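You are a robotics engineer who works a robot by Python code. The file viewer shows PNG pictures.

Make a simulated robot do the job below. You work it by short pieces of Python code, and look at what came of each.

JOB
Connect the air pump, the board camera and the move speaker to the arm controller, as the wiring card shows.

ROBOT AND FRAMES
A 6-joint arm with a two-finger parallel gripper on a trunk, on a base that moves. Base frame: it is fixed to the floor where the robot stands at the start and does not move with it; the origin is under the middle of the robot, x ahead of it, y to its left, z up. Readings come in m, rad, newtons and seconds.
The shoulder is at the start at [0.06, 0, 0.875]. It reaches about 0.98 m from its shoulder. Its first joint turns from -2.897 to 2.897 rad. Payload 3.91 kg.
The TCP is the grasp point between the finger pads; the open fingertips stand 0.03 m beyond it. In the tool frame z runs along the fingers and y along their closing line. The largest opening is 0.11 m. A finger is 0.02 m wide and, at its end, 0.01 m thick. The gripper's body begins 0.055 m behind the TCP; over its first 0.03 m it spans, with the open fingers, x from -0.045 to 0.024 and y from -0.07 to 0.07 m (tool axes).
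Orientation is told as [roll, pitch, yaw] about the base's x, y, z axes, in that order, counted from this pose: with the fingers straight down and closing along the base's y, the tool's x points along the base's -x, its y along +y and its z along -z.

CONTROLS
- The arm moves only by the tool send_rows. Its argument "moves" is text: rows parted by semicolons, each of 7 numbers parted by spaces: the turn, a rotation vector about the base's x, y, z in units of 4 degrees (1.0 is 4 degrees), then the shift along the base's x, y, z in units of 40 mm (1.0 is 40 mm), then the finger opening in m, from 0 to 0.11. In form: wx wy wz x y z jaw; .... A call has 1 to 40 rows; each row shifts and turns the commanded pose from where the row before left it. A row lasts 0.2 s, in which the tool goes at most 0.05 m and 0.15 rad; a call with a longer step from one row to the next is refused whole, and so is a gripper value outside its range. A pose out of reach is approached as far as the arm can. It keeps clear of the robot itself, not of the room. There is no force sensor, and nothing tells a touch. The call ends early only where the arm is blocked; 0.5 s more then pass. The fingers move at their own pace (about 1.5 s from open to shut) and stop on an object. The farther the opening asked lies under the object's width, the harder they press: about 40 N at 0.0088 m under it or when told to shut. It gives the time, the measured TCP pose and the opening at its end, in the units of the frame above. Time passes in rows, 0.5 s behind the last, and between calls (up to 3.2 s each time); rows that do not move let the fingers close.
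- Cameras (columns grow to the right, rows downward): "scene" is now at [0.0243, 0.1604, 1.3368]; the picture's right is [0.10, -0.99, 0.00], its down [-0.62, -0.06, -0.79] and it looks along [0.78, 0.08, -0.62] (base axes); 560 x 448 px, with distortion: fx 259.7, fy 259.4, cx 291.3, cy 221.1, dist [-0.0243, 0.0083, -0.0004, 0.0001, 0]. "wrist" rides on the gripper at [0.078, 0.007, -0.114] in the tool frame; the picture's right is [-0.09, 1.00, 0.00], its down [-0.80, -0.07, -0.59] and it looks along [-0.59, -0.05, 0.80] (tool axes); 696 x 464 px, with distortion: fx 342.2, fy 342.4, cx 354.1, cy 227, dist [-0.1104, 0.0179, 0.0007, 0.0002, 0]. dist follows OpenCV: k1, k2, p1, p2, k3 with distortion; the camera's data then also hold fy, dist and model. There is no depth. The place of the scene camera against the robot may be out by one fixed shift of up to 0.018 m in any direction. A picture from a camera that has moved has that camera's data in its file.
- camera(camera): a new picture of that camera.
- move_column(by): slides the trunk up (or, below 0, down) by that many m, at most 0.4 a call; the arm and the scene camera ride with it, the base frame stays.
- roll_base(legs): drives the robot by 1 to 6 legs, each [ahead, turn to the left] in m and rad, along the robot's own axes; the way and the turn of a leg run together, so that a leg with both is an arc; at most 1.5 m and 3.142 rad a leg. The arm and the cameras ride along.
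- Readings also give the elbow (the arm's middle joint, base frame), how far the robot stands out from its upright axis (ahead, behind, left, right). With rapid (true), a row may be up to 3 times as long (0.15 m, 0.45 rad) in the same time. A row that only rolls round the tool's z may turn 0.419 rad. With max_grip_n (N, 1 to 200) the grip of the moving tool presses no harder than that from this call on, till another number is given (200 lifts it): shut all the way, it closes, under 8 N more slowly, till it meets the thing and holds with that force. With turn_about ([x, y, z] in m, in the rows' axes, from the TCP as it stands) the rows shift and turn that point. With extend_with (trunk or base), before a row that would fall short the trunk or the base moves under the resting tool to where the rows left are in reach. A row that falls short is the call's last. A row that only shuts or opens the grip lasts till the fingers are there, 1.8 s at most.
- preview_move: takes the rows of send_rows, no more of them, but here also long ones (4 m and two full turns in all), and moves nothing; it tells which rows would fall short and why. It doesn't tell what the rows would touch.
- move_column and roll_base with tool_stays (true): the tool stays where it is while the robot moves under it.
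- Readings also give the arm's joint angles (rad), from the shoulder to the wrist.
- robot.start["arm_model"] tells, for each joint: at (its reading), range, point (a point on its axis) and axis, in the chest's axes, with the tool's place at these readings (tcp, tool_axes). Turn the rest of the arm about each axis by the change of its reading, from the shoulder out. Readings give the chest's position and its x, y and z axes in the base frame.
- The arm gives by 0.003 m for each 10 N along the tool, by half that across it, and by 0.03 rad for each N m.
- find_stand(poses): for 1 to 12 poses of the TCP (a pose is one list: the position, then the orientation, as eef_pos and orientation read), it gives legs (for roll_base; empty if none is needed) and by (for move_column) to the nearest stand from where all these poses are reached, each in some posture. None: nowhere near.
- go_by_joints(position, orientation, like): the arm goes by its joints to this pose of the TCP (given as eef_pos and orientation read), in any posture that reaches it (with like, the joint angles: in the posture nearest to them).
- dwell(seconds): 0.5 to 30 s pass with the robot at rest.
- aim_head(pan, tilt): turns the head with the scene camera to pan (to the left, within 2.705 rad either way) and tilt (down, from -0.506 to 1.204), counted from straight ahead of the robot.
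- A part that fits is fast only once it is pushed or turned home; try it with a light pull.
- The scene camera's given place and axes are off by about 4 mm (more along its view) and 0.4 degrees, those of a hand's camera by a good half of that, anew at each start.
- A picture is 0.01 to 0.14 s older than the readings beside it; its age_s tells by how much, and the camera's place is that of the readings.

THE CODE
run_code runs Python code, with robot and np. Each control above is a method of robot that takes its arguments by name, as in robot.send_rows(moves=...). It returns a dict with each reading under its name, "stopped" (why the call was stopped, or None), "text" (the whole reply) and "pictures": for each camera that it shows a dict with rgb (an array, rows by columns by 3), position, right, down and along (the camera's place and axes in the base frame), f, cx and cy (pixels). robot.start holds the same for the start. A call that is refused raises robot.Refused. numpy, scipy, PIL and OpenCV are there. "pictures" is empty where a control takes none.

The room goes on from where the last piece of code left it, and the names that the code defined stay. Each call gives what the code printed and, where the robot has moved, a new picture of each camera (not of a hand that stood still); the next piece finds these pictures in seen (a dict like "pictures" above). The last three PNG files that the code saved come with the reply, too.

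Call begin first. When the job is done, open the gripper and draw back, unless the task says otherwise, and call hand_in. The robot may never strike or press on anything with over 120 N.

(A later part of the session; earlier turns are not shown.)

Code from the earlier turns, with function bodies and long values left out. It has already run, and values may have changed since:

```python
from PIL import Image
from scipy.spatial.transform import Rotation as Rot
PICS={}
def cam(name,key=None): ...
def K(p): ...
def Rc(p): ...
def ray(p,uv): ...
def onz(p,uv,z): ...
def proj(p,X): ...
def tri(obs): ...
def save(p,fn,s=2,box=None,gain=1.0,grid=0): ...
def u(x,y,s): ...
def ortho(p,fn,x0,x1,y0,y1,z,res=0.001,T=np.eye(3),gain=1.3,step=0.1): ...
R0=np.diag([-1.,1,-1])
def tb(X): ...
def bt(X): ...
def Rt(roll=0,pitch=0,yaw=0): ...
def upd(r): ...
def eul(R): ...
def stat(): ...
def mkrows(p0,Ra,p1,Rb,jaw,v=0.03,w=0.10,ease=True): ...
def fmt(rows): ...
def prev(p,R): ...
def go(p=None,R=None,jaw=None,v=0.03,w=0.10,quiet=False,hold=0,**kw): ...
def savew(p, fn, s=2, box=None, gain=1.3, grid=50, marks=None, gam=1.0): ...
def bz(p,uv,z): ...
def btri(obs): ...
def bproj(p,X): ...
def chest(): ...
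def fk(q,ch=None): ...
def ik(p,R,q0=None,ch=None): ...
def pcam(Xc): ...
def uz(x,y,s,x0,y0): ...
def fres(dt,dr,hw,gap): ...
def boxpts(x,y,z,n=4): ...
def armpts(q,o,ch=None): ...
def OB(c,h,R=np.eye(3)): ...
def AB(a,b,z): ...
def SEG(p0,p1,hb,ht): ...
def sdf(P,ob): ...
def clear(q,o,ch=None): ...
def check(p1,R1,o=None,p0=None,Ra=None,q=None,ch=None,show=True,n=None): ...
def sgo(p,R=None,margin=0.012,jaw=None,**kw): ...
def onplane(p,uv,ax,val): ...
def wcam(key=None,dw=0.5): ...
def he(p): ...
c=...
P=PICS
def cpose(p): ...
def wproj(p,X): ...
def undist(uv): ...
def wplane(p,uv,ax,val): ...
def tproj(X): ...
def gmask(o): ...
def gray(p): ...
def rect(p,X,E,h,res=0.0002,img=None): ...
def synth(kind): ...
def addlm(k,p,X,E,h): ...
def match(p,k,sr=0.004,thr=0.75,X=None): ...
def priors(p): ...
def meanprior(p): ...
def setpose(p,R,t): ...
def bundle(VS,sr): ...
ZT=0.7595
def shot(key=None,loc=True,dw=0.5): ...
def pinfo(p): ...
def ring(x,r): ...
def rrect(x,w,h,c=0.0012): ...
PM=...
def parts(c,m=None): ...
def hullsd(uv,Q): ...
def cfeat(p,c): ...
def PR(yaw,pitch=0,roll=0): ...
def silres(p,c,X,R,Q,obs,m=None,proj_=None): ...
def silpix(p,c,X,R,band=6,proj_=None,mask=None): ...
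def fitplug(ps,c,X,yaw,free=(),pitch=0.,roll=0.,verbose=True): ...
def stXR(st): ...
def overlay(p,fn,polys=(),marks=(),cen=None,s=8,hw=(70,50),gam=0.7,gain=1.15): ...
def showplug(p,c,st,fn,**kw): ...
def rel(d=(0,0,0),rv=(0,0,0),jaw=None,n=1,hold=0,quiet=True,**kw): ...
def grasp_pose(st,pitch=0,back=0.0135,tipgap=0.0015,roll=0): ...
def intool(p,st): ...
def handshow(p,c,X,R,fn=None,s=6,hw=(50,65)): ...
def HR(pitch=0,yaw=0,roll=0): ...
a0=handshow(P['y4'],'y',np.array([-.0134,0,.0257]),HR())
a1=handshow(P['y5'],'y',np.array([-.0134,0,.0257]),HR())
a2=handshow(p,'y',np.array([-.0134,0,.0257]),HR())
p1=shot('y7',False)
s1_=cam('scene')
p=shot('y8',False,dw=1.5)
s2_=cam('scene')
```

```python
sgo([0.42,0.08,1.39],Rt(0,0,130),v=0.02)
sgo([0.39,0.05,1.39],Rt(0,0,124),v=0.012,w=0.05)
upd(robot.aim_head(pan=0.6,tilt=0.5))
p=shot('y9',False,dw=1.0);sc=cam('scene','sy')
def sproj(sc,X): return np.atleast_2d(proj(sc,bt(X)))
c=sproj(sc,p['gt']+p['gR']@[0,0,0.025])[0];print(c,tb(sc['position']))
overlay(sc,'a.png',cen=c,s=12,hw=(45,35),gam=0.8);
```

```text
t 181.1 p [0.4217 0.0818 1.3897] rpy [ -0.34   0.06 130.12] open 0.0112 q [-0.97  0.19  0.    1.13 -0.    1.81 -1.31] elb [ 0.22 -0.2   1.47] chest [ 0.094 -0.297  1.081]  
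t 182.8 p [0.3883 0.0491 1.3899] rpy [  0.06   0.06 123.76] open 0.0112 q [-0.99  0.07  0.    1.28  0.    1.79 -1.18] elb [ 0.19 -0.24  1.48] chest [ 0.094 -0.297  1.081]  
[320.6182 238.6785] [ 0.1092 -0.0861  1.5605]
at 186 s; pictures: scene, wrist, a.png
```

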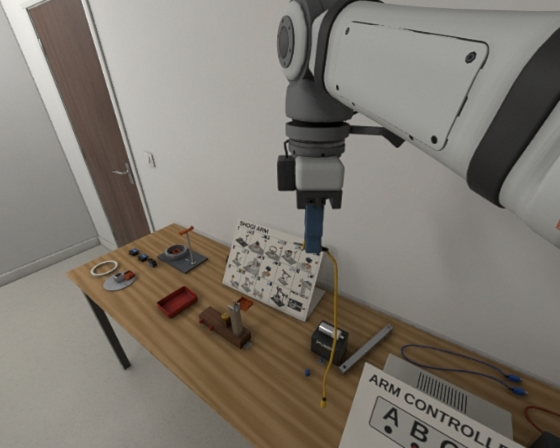

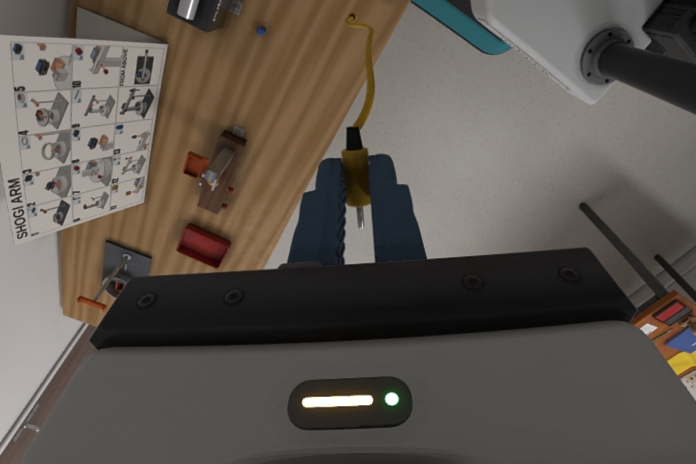

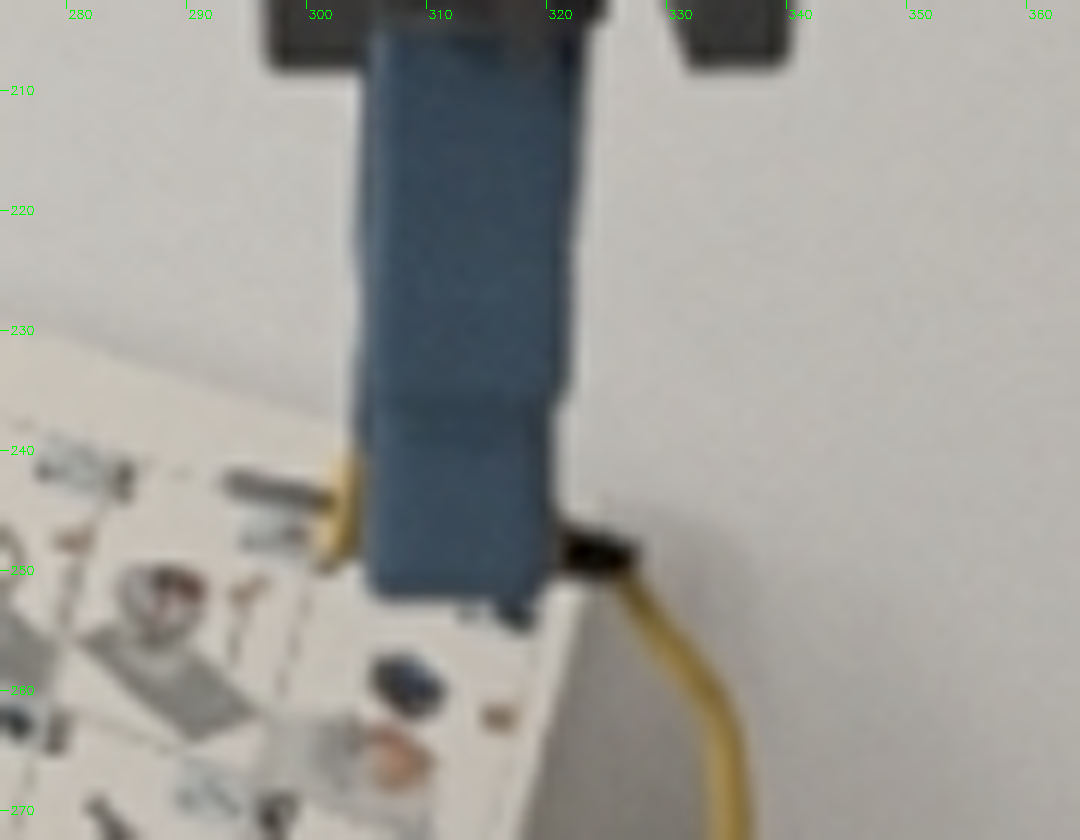

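```python
sc=PICS['f0']
for uv in[(640,170),(660,170),(680,92)]: print(bz(sc,u(*uv,2),ZT))
upd(robot.move_column(by=0.09));stat()
sgo([0.50,0.04,1.43],Rt(0,0,40),v=0.012,w=0.1)
sgo([0.61,0.03,1.43],Rt(0,0,0),v=0.012,w=0.1)
upd(robot.aim_head(pan=0.0,tilt=0.8))
sc=cam('scene');save(sc,'a.png',2,None,1.3)
```

```text
[ 0.1721 -0.7953  0.7595]
[ 0.1327 -0.8066  0.7595]
[ 0.1417 -1.0508  0.7595]
t 187.2 p [0.3877 0.0518 1.479 ] rpy [  0.06   0.06 123.87] open 0.0112 q [-0.99  0.07  0.    1.27  0.    1.79 -1.18] elb [ 0.19 -0.24  1.57] chest [ 0.094 -0.297  1.171]  
t 191.3 p [0.4991 0.0393 1.4307] rpy [-0.06 -0.29 40.11] open 0.0112 q [-0.78  0.2   0.    1.25  0.    1.69  0.07] elb [ 0.24 -0.21  1.55] chest [ 0.094 -0.297  1.171]  
t 194.4 p [0.6117 0.0289 1.4293] rpy [ 0.17  0.11 -0.06] open 0.0112 q [-0.63  0.46  0.    0.88  0.    1.81  0.62] elb [ 0.33 -0.17  1.51] chest [ 0.094 -0.297  1.171]
at 197 s; pictures: scene, wrist, a.png
```

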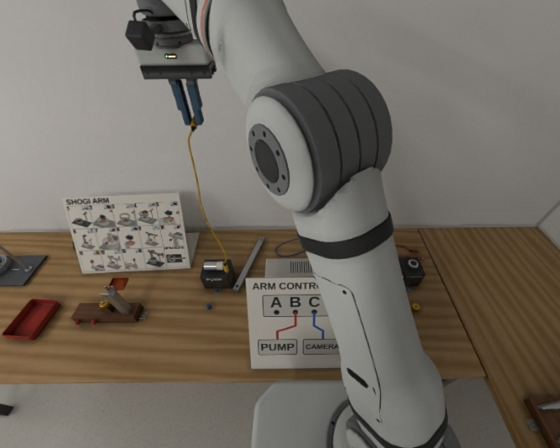

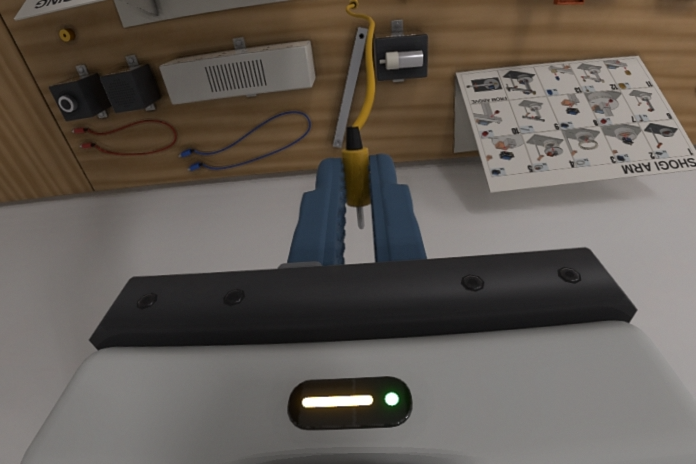

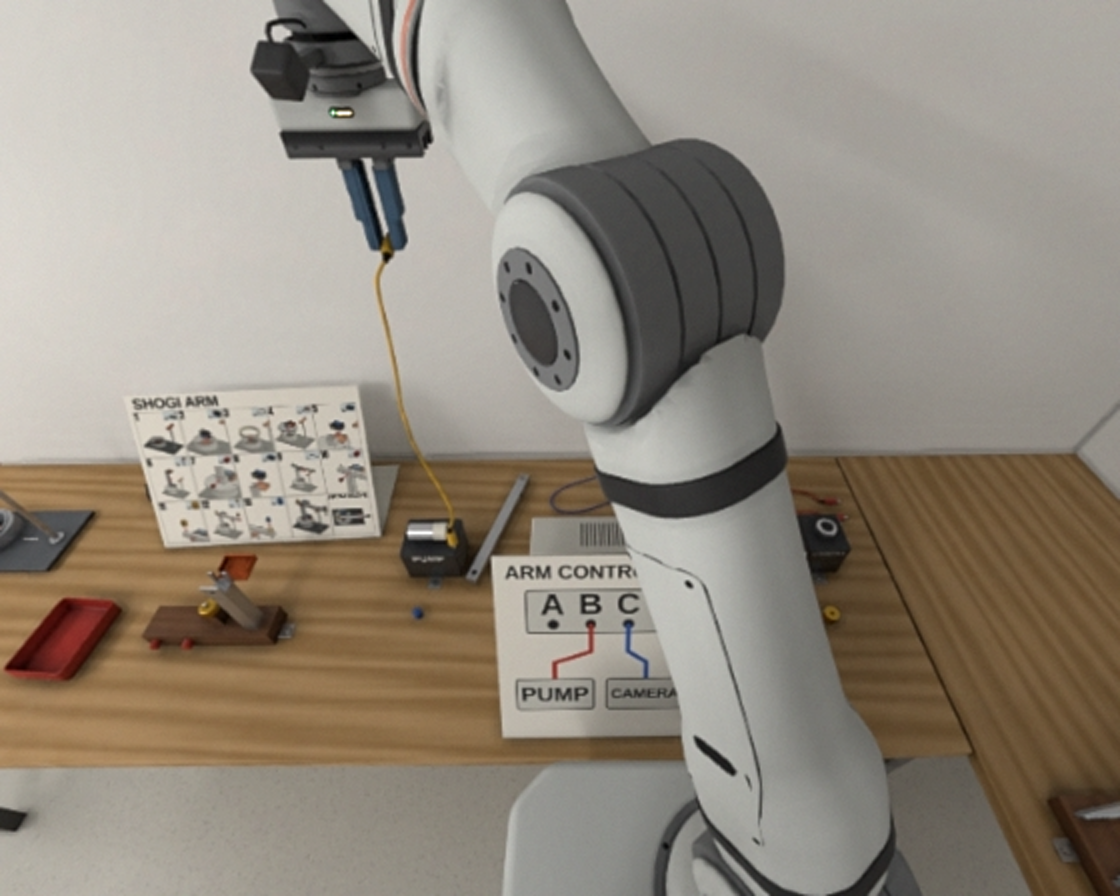

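```python
sgo([0.625,-0.1,1.43],Rt(0,0,0),v=0.015)
sgo([0.625,-0.60,1.43],Rt(0,0,0),v=0.018)
sgo([0.42,-0.86,1.33],Rt(0,0,0),v=0.018)
upd(robot.aim_head(pan=-0.55,tilt=0.85))
sgo([0.42,-0.90,1.24],Rt(0,0,0),v=0.015)
sgo([0.47,-0.88,1.05],Rt(0,0,0),v=0.02)
sc=cam('scene');save(sc,'a.png',2,None,1.3)
```

```text
t 200.5 p [ 0.6221 -0.1002  1.4313] rpy [-0.11 -0.23 -0.11] open 0.0112 q [-0.41  0.28  0.    1.14 -0.    1.72  0.4 ] elb [ 0.29 -0.24  1.54] chest [ 0.094 -0.297  1.171]  
t 207.4 p [ 0.6264 -0.6015  1.4302] rpy [-0.06  0.17 -0.11] open 0.0112 q [ 0.56  0.46  0.    0.87 -0.    1.81 -0.57] elb [ 0.33 -0.41  1.51] chest [ 0.094 -0.297  1.171]  
t 212.6 p [ 0.4201 -0.8573  1.331 ] rpy [-0.06  0.17 -0.11] open 0.0112 q [ 1.11  0.59  0.    0.94 -0.    1.62 -1.12] elb [ 0.26 -0.53  1.48] chest [ 0.094 -0.297  1.171]  
t 216.6 p [ 0.4193 -0.8986  1.238 ] rpy [ 0.06 -0.52  0.34] open 0.0112 q [ 1.14  0.7   0.    1.    0.01  1.44 -1.17] elb [ 0.27 -0.56  1.45] chest [ 0.094 -0.297  1.171]  
t 219.7 p [ 0.4708 -0.8801  1.0521] rpy [0.52 0.17 0.23] open 0.0112 q [ 1.06  0.85  0.    1.24  0.    1.06 -1.07] elb [ 0.31 -0.58  1.41] chest [ 0.094 -0.297  1.171]
at 220 s; pictures: scene, wrist, a.png
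```

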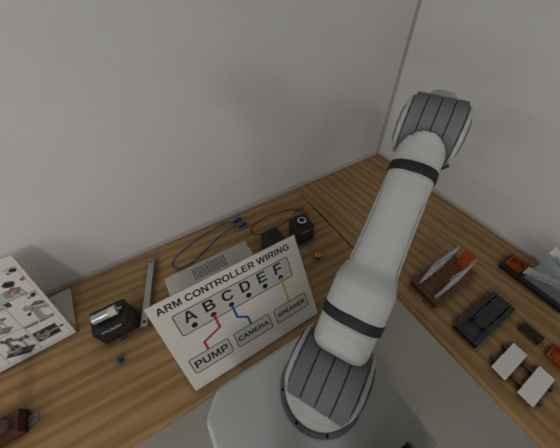

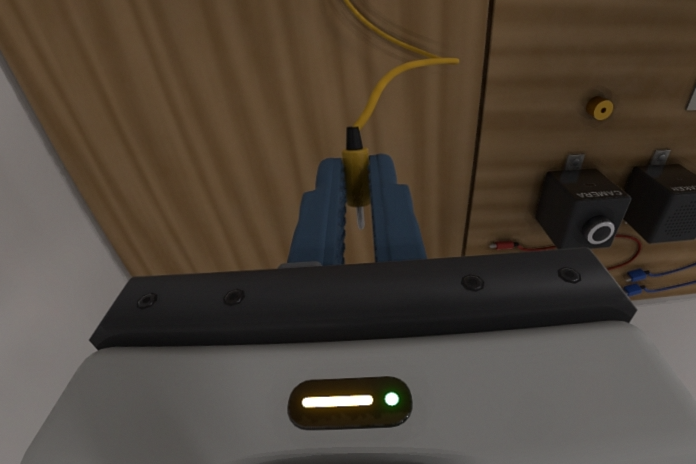

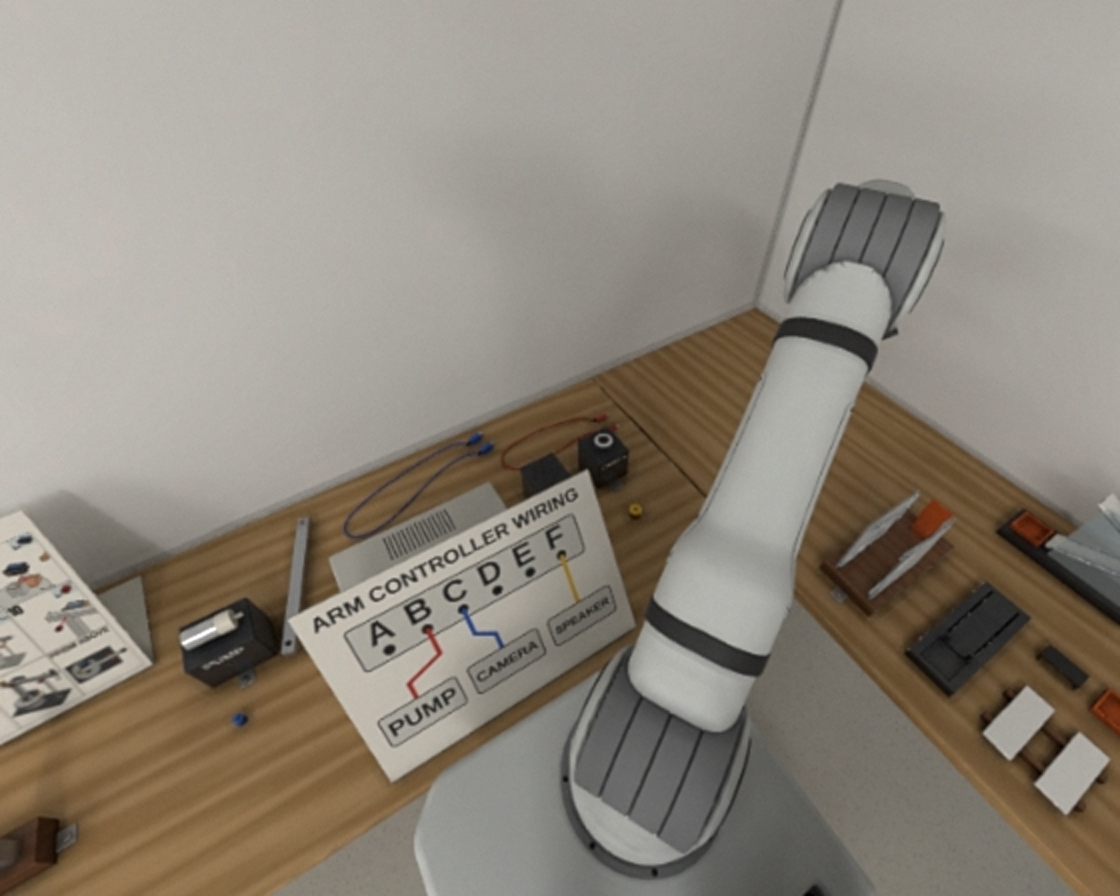

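```python
sgo([0.54,-0.84,0.90],Rt(0,12,0),v=0.02)
p=shot('y10',False)
sgo([0.55,-0.83,0.81],Rt(0,12,0),v=0.015,margin=0.005)
p=shot('y11',False);pinfo(p);savew(P['y10'],'a.png',2);
```

```text
t 226.2 p [ 0.5384 -0.8419  0.9002] rpy [-0.23 11.8  -0.11] open 0.0112 q [ 0.89  1.14  0.    1.11 -0.19  1.02 -0.79] elb [ 0.39 -0.6   1.31] chest [ 0.094 -0.297  1.171]  
t 228.7 p [ 0.5516 -0.8294  0.8088] rpy [-0.   12.2  -0.11] open 0.0112 q [ 0.86  1.31  0.    1.01 -0.2   0.96 -0.75] elb [ 0.41 -0.6   1.23] chest [ 0.094 -0.297  1.171]  
pose [ 0.5521 -0.8296  0.8096] [ 0.03 12.17 -0.07] nl 0 open 0.0112
at 229 s; pictures: scene, wrist, a.png
```

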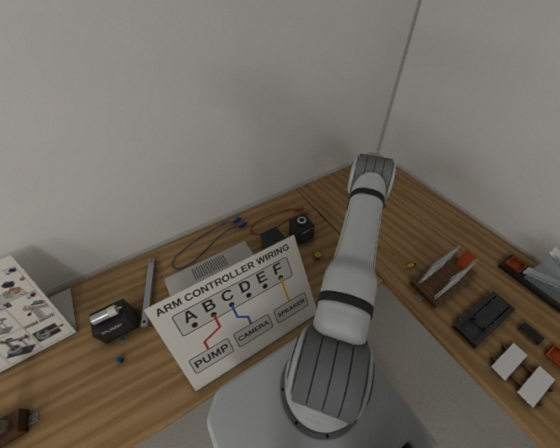

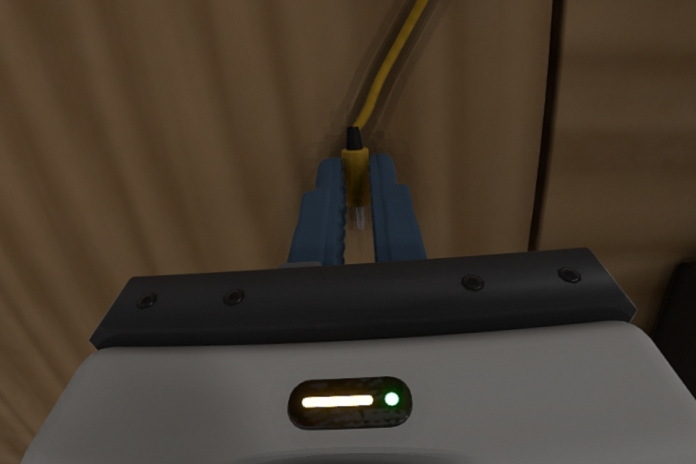

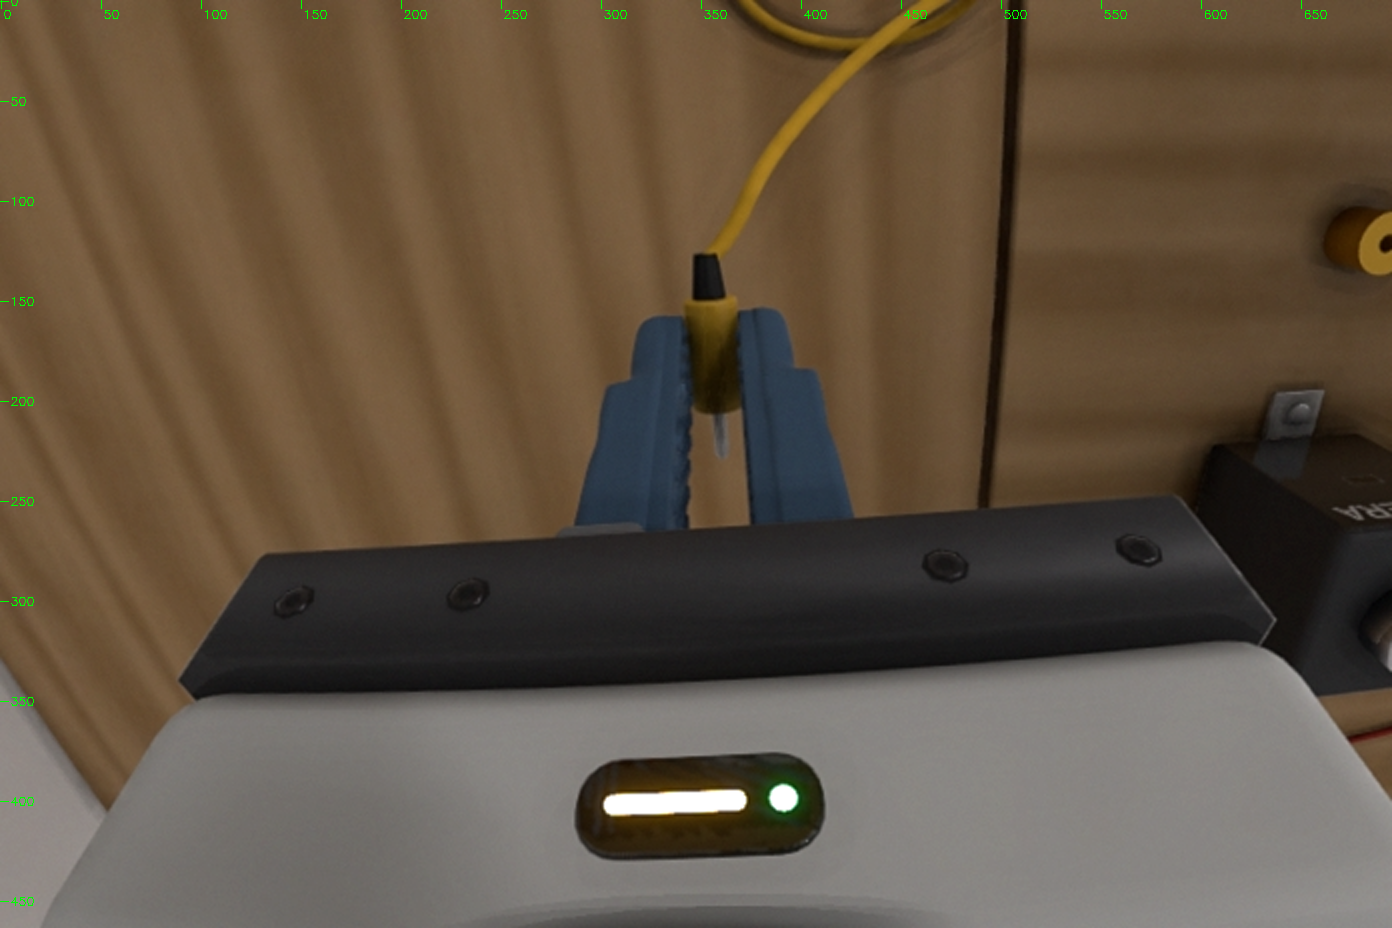

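```python
print(bz(seen['scene'],(411,264),ZT+.006))
go([0.552,-0.83,0.7938],v=0.006)
p=shot('y12',False);pinfo(p)
rel(jaw=0.028,hold=2)
p=shot('y13',False)
go([0.552,-0.83,0.815],Rt(0,0,0),v=0.01)
p=shot('y14',False,dw=1.5);pinfo(p)
Image.fromarray(np.hstack([handshow(P[q],'y',np.array([-.0134,0,.0257]),HR()) for q in('y12','y13','y14')])).save('a.png')
```

```text
[ 0.2963 -0.8609  0.7655]
t 230.3 p [ 0.5516 -0.8293  0.7948] rpy [-0.   12.2  -0.11] open 0.0112 q [ 0.86  1.34  0.    0.99 -0.2   0.96 -0.75] elb [ 0.41 -0.6   1.22] chest [ 0.094 -0.297  1.171]  
pose [ 0.5526 -0.8295  0.7955] [ 0.01 12.35 -0.05] nl 0 open 0.0112
t 233.8 p [ 0.5497 -0.8304  0.8149] rpy [-0.17 -0.17 -0.06] open 0.0282 q [ 0.92  1.22  0.    1.19 -0.    0.72 -0.93] elb [ 0.39 -0.61  1.27] chest [ 0.094 -0.297  1.171]  
pose [ 0.5503 -0.8293  0.8151] [-0.06 -0.1  -0.08] nl 0 open 0.0282
at 235 s; pictures: scene, wrist, a.png
```

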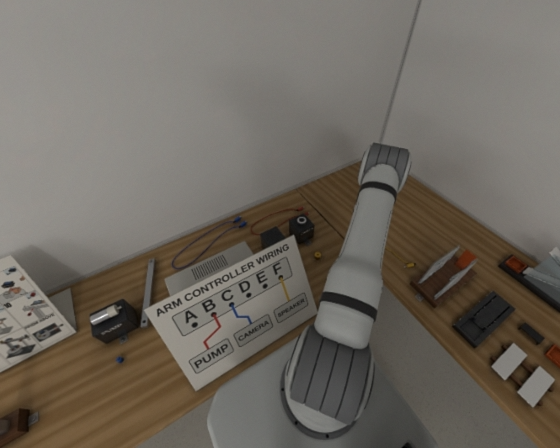

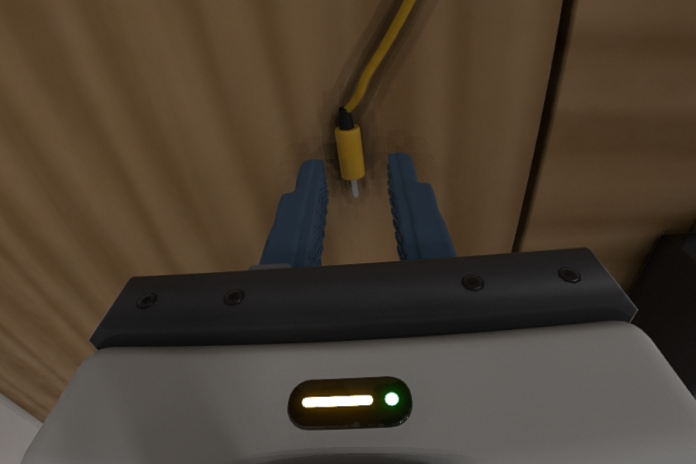

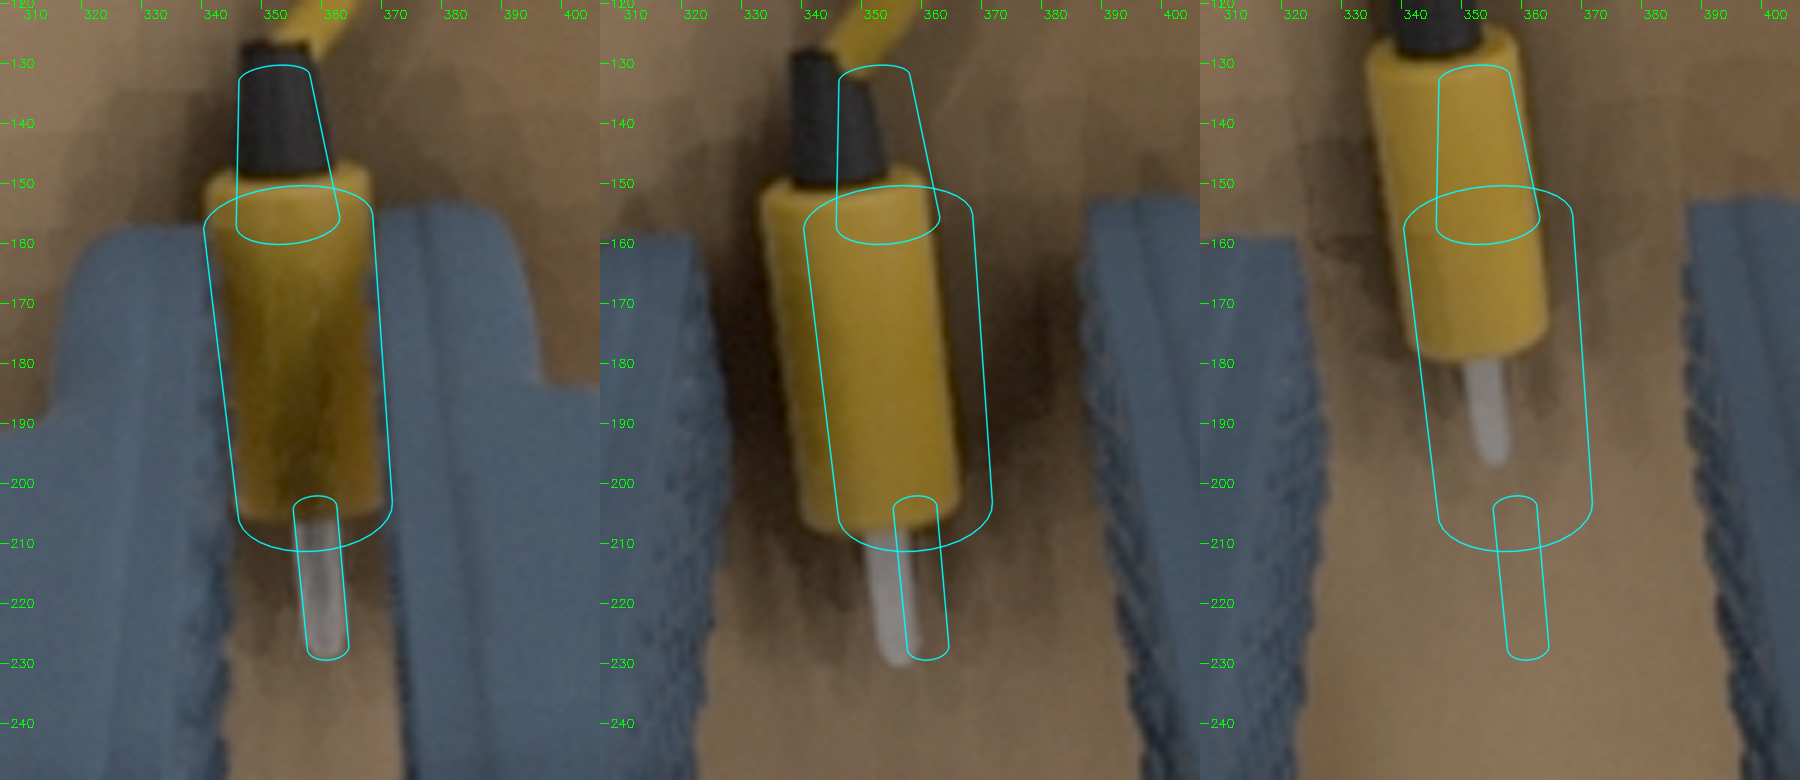

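```python
def findplug(p,c,uv,yaw,**kw):
    zc=ZT+(PM[c]['h']/2 if c=='b' else PM[c]['r']-0.0002)
    return fitplug([p],c,wplane(p,uv,2,zc),yaw,**kw)
st=findplug(p,'y',(353,175),0)
g,Rg=grasp_pose(st,tipgap=0.0005,back=0.0135)
go(g+[0,0,0.004],Rg,v=0.008)
p=shot('y15',False);st=fitplug([p],'y',stXR(st)[0],st['yaw']);g,Rg=grasp_pose(st,tipgap=0.0005,back=0.0135)
go(g,Rg,v=0.004)
p=shot('y16',False);pinfo(p);st=fitplug([p],'y',stXR(st)[0],st['yaw']);X0,Rr=intool(p,st);print(X0)
ims=[]
rel(jaw=0.0,hold=1);ims.append(shot(None,False))
for dz in(0.002,0.004,0.02):
    rel((0,0,dz),n=3);ims.append(shot(None,False));pinfo(ims[-1])
Image.fromarray(np.hstack([handshow(q,'y',X0*[1,0,1],HR(),hw=(30,65)) for q in [p]+ims])).save('a.png')
```

```text
{'a': 0.5592, 'b': -0.83159, 'yaw': 2.07682} rms 0.293
t 236.3 p [ 0.5462 -0.8315  0.7932] rpy [-0.06  0.    2.12] open 0.0282 q [ 0.92  1.26  0.    1.16  0.    0.71 -0.97] elb [ 0.39 -0.61  1.25] chest [ 0.094 -0.297  1.171]  
{'a': 0.55893, 'b': -0.83249, 'yaw': 0.38486} rms 0.385
t 237.5 p [ 0.5449 -0.8334  0.7897] rpy [-0.11  0.06  0.63] open 0.0282 q [ 0.92  1.27  0.    1.16  0.    0.71 -0.95] elb [ 0.39 -0.62  1.25] chest [ 0.094 -0.297  1.171]  
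pose [ 0.5453 -0.8332  0.7909] [-0.03  0.02  0.63] nl 0 open 0.0282
{'a': 0.55847, 'b': -0.83221, 'yaw': 1.78541} rms 0.368
[-0.0131  0.0009  0.0254]
pose [ 0.5452 -0.8329  0.7913] [-0.05  0.04  0.61] nl 0 open 0.0109
pose [ 0.5455 -0.8337  0.7961] [-0.07  0.02  0.62] nl 0 open 0.0109
pose [ 0.5451 -0.8336  0.8156] [-0.02  0.05  0.59] nl 0 open 0.0109
at 244 s; pictures: scene, wrist, a.png
```

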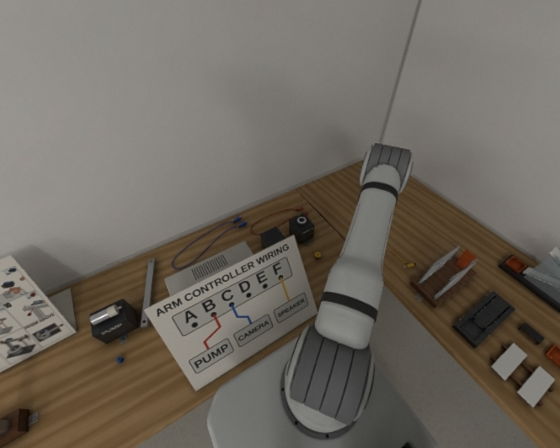

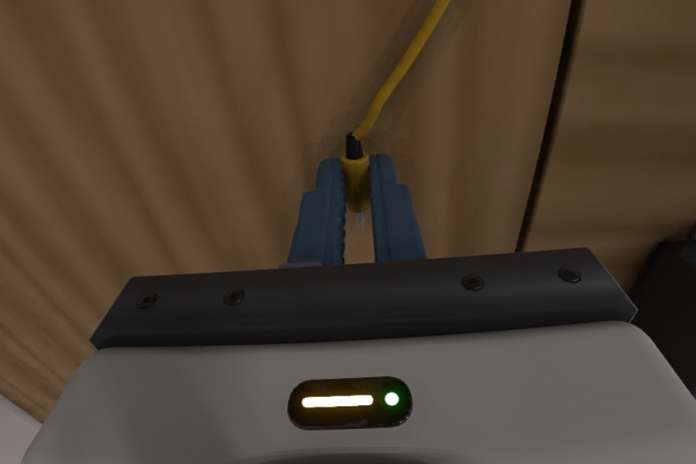

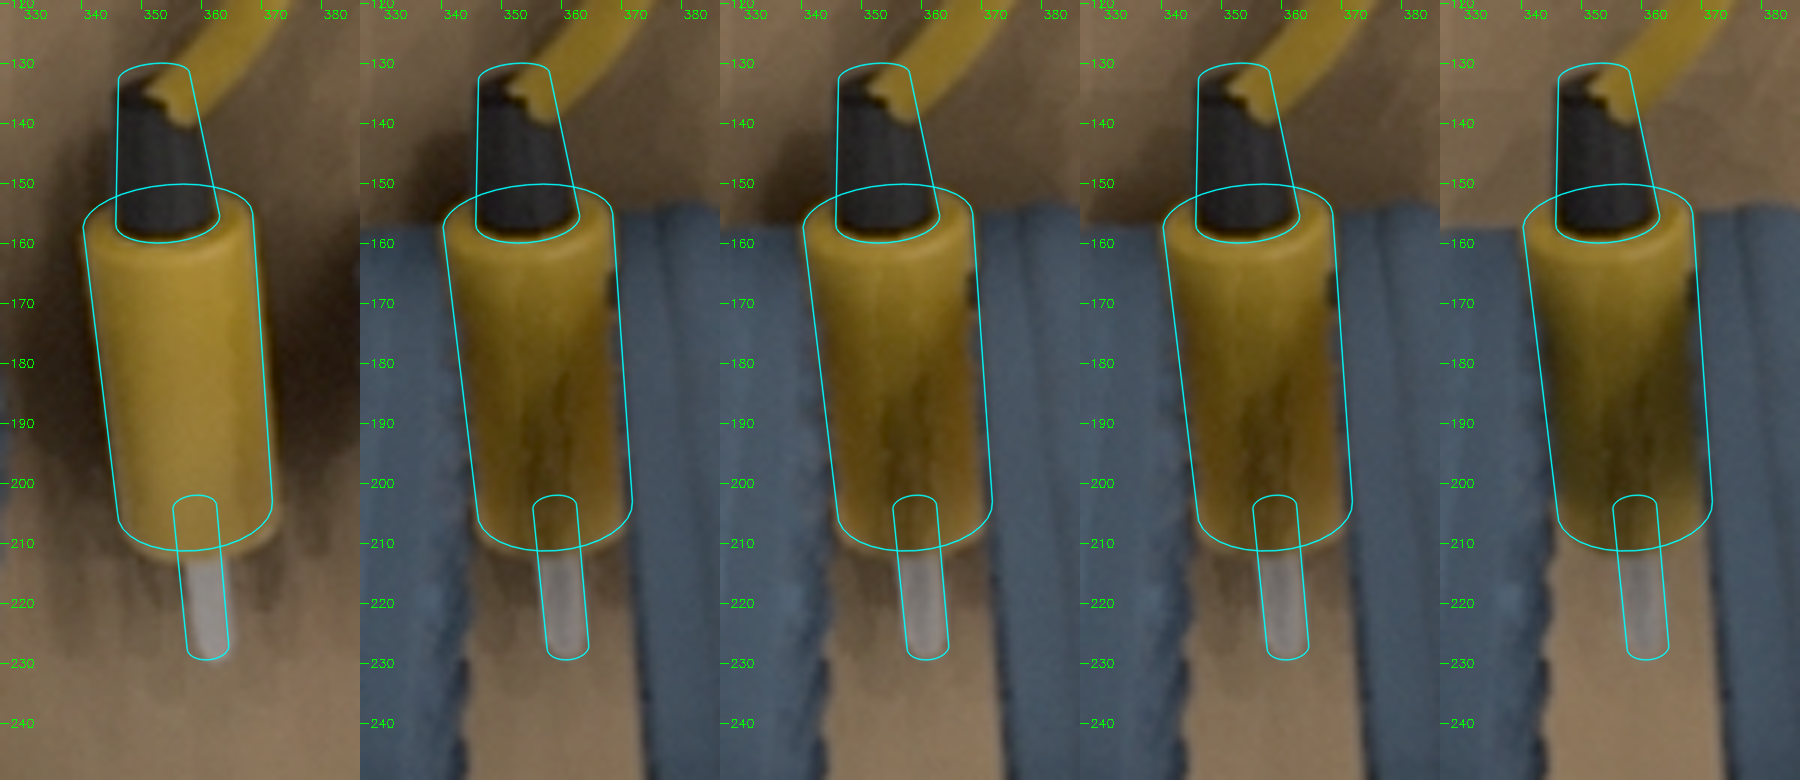

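```python
ims=[]
for z in(0.86,0.93,1.02):
    go([0.535,-0.833,z],v=0.02,quiet=True);ims.append(shot(None,False));pinfo(ims[-1])
go([0.545,-0.833,0.80],v=0.02,quiet=True);ims.append(shot(None,False));pinfo(ims[-1])
Image.fromarray(np.hstack([handshow(q,'y',X0*[1,0,1],HR(),hw=(30,65)) for q in ims])).save('a.png')
```

```text
pose [ 0.5345 -0.8319  0.8603] [-0.03  0.01  0.62] nl 0 open 0.0109
pose [ 0.5356 -0.8338  0.9296] [-0.02  0.05  0.64] nl 0 open 0.0109
pose [ 0.535  -0.8328  1.0209] [-0.04  0.02  0.66] nl 0 open 0.0109
pose [ 0.5456 -0.8326  0.7984] [0.   0.06 0.58] nl 0 open 0.0109
at 255 s; pictures: scene, wrist, a.png
```

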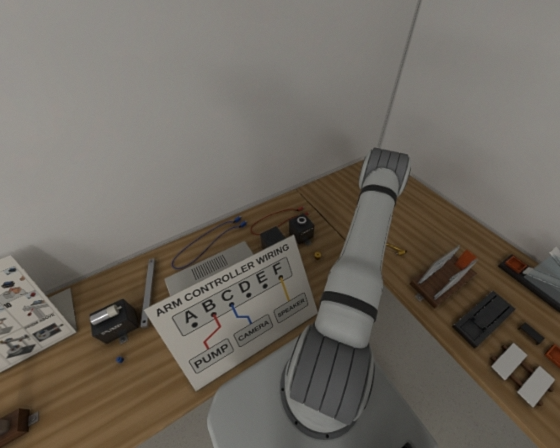

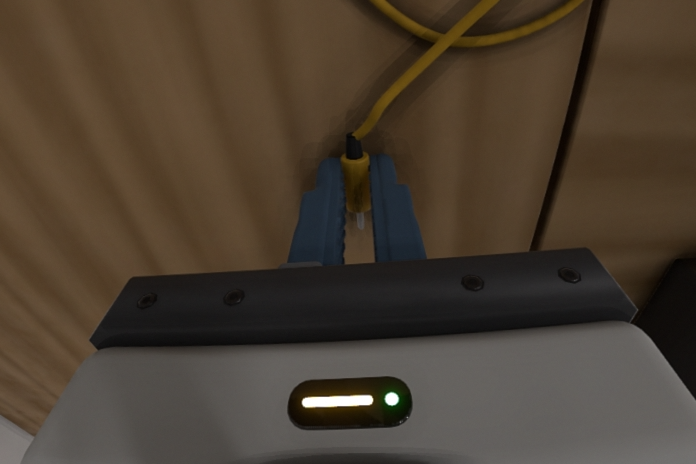

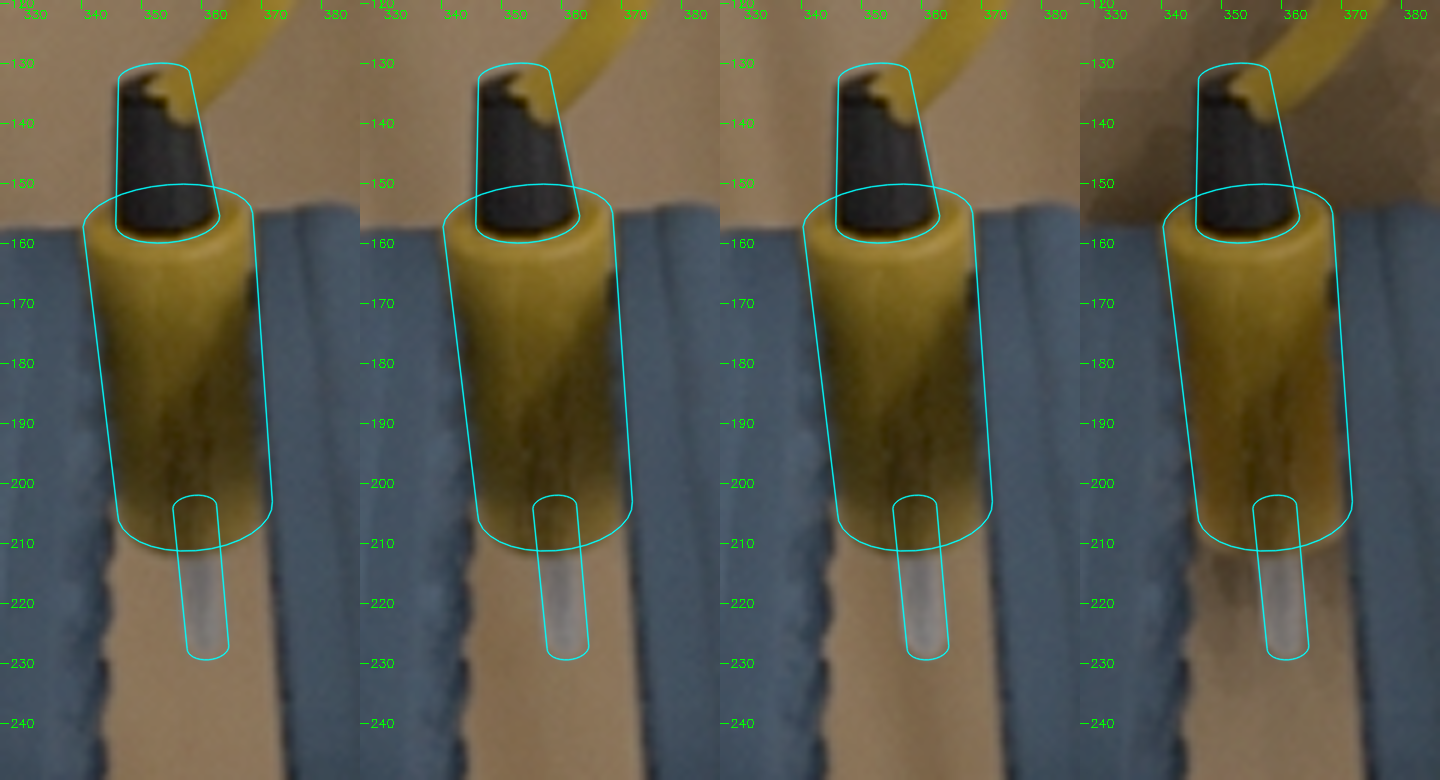

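```python
go([0.58,-0.85,0.7985],v=0.008,quiet=True);p=shot(None,False)
go([0.58,-0.85,0.7912],v=0.004,quiet=True);p=shot(None,False);pinfo(p)
rel(jaw=0.03,hold=2)
go([0.57,-0.85,0.88],v=0.02,quiet=True)
sgo([0.50,-0.80,1.05],Rt(0,15,-30))
p=shot('y17',False);savew(p,'a.png',2)
for c in([0.745,-0.64,0.791],[0.787,-0.64,0.791]):
    for R in(Rt(0,0,-90),Rt(0,-8,-90),Rot.from_euler('y',-10,degrees=True).as_matrix()@Rt(0,0,-90)):
        q,e=ik(c,R);cl=clear(q,0.03);print(c,e,q.round(2),[(k[0]+'/'+k[1],round(v*1000)) for k,v in sorted(cl.items(),key=lambda kv:kv[1])][:5])
```

```text
pose [ 0.5791 -0.8505  0.7911] [-0.04  0.06  0.6 ] nl 0 open 0.0109
t 263.1 p [ 0.5002 -0.7983  1.0504] rpy [ -0.06  14.84 -30.08] open 0.03 q [ 0.92  0.84  0.    1.28 -0.11  1.27 -0.36] elb [ 0.34 -0.55  1.41] chest [ 0.094 -0.297  1.171]  
[0.745, -0.64, 0.791] 6.266992522389487e-07 [ 0.51  1.32  0.    1.04 -0.    0.78  1.05] [('body/camdev', -14), ('finger/table', 1), ('finger/camdev', 14), ('wrist/camdev', 30), ('cam/camdev', 42)]
[0.745, -0.64, 0.791] 1.0076391832165235e-07 [ 0.47  1.29  0.    1.12 -0.2   0.67  1.24] [('body/camdev', -21), ('finger/table', 0), ('finger/camdev', 14), ('wrist/camdev', 28), ('cam/camdev', 36)]
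[0.745, -0.64, 0.791] 2.5109190896562672e-06 [0.54 1.26 0.   1.21 0.18 0.53 0.87] [('body/camdev', -14), ('finger/table', -3), ('finger/camdev', 5), ('wrist/camdev', 16), ('cam/camdev', 28)]
[0.787, -0.64, 0.791] 6.555907631145984e-06 [ 0.48  1.43  0.    0.78 -0.    0.93  1.08] [('finger/table', 1), ('body/camdev', 17), ('body/wall', 43), ('finger/camdev', 56), ('wristball/wall', 61)]
[0.787, -0.64, 0.791] 5.860595053306941e-07 [ 0.45  1.39  0.    0.88 -0.17  0.81  1.23] [('finger/table', 0), ('body/camdev', 17), ('body/wall', 43), ('finger/camdev', 56), ('wristball/wall', 61)]
[0.787, -0.64, 0.791] 1.5894343986262354e-07 [0.51 1.34 0.   1.   0.14 0.65 0.94] [('finger/table', -3), ('body/camdev', 4), ('wrist/camdev', 43), ('finger/camdev', 47), ('body/wall', 53)]
at 264 s; pictures: scene, wrist, a.png
```

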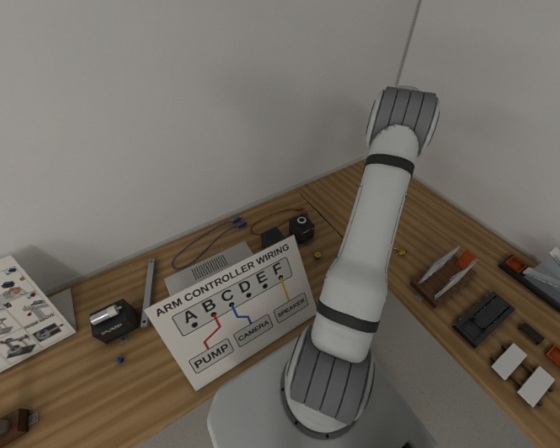

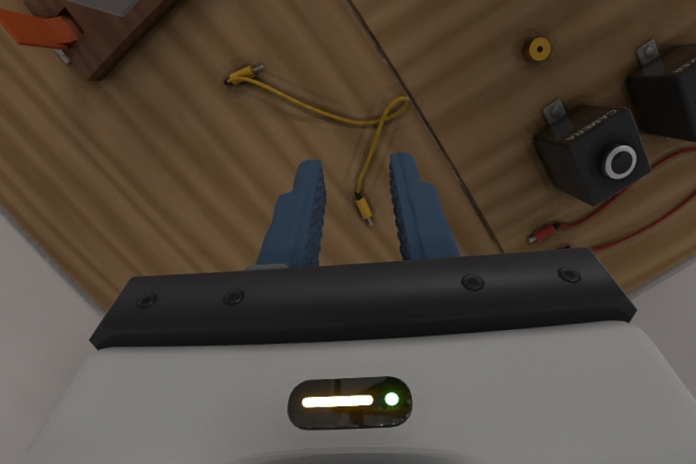

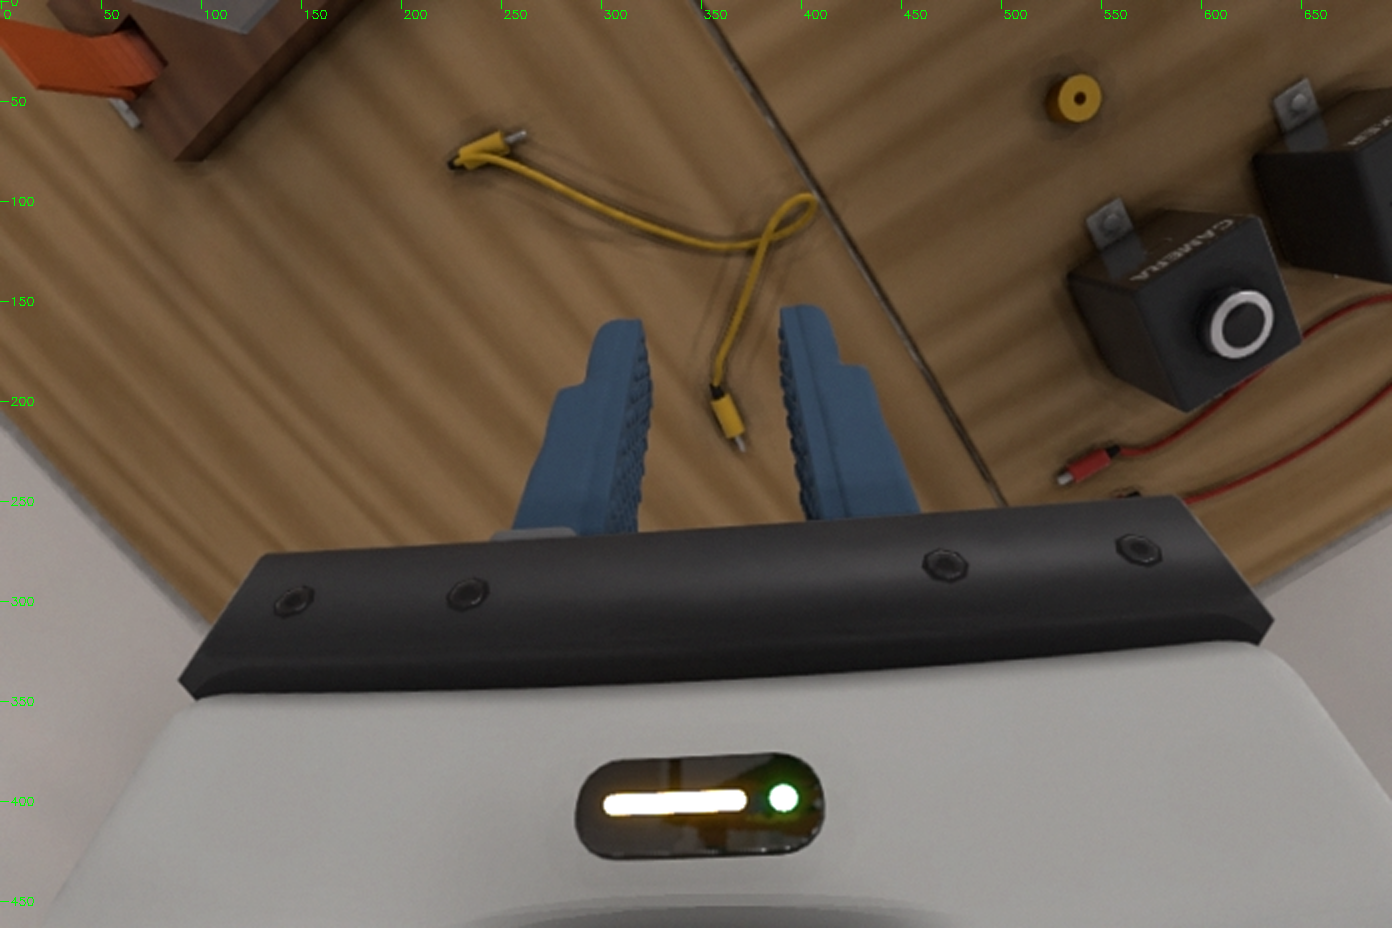

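```python
for k in('w6','w7','w8','w0','w1','w2','w3'):
    R,t,_=meanprior(P[k]);setpose(P[k],R,t)
def wtri(obs):
    A=np.zeros((3,3));b=np.zeros(3)
    for p,uv in obs:
        R,t=cpose(p);d=R@undist(uv)[0];d/=np.linalg.norm(d);M=np.eye(3)-np.outer(d,d);A+=M;b+=M@t
    X=np.linalg.solve(A,b);return X,[np.round(wproj(p,X)[0]-uv,1).tolist() for p,uv in obs]
print('lens',wtri([(P['w6'],u(616,123,2)),(P['w7'],u(302,262,2)),(P['y17'],u(1241,324,2))]))
print('cam top back right',wtri([(P['w6'],u(563,203,2)),(P['w7'],u(157,173,2)),(P['y17'],u(1187,411,2))]))
print('cam top back left',wtri([(P['w6'],u(703,190,2)),(P['w7'],u(277,323,2)),(P['y17'],u(1302,341,2))]))
print('spk top back right',wtri([(P['w6'],u(813,179,2)),(P['w8'],u(439,135,2))]))
print('ctl top back right',wtri([(P['w6'],u(1082,163,2)),(P['w8'],u(569,258,2))]))
print('pump top',wtri([(P['w2'],u(929,167,2)),(P['c15'],u(1052,157,2)),(P['w3'],u(819,459,2))]))
print('pump motor',wtri([(P['w2'],u(762,259,2)),(P['c15'],u(968,468,2))]))
print('wall',wplane(P['w6'],u(700,450,2),2,ZT),wplane(P['w6'],u(1100,426,2),2,ZT))
sgo([0.70,-0.65,1.0],Rt(0,0,-85))
p=shot('r0');pinfo(p)
sgo([0.78,-0.64,0.90],Rt(0,0,-88))
p=shot('r1');pinfo(p);savew(p,'a.png',2);
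```

```text
lens (array([ 0.6622, -0.5918,  0.8489]), [[-0.0, 0.9], [0.7, 2.5], [-2.1, -0.2]])
cam top back right (array([ 0.6998, -0.6274,  0.8365]), [[-0.0, 0.2], [0.5, 0.9], [-0.6, 0.1]])
cam top back left (array([ 0.7011, -0.5544,  0.8345]), [[-0.1, 0.3], [0.5, 0.6], [-0.5, 0.1]])
spk top back right (array([ 0.6988, -0.4981,  0.839 ]), [[0.0, -0.1], [-0.1, 0.0]])
ctl top back right (array([ 0.6997, -0.3593,  0.8388]), [[-0.3, 0.5], [0.5, -0.0]])
pump top (array([0.6225, 0.1664, 0.837 ]), [[-0.5, -0.1], [0.7, -1.7], [-0.5, 0.6]])
pump motor (array([0.6597, 0.0743, 0.8556]), [[-0.4, -0.5], [1.0, 0.1]])
wall [ 0.9202 -0.5784  0.7595] [ 0.9254 -0.2598  0.7595]
t 266.2 p [ 0.7013 -0.6494  0.9996] rpy [ -0.17  -0.23 -85.37] open 0.03 q [ 0.56  0.88  0.    1.34 -0.    0.92  0.92] elb [ 0.43 -0.48  1.4 ] chest [ 0.094 -0.297  1.171]  
pose [ 0.7012 -0.6489  1.    ] [  0.15  -0.09 -85.2 ] nl 0 open 0.03
t 268.4 p [ 0.7788 -0.6393  0.8995] rpy [ -0.46   0.23 -87.72] open 0.03 q [ 0.49  1.2   0.    0.96 -0.    0.99  1.03] elb [ 0.49 -0.48  1.28] chest [ 0.094 -0.297  1.171]  
pose [ 0.7791 -0.6402  0.8998] [ -0.46   0.16 -87.76] nl 0 open 0.03
at 269 s; pictures: scene, wrist, a.png
```

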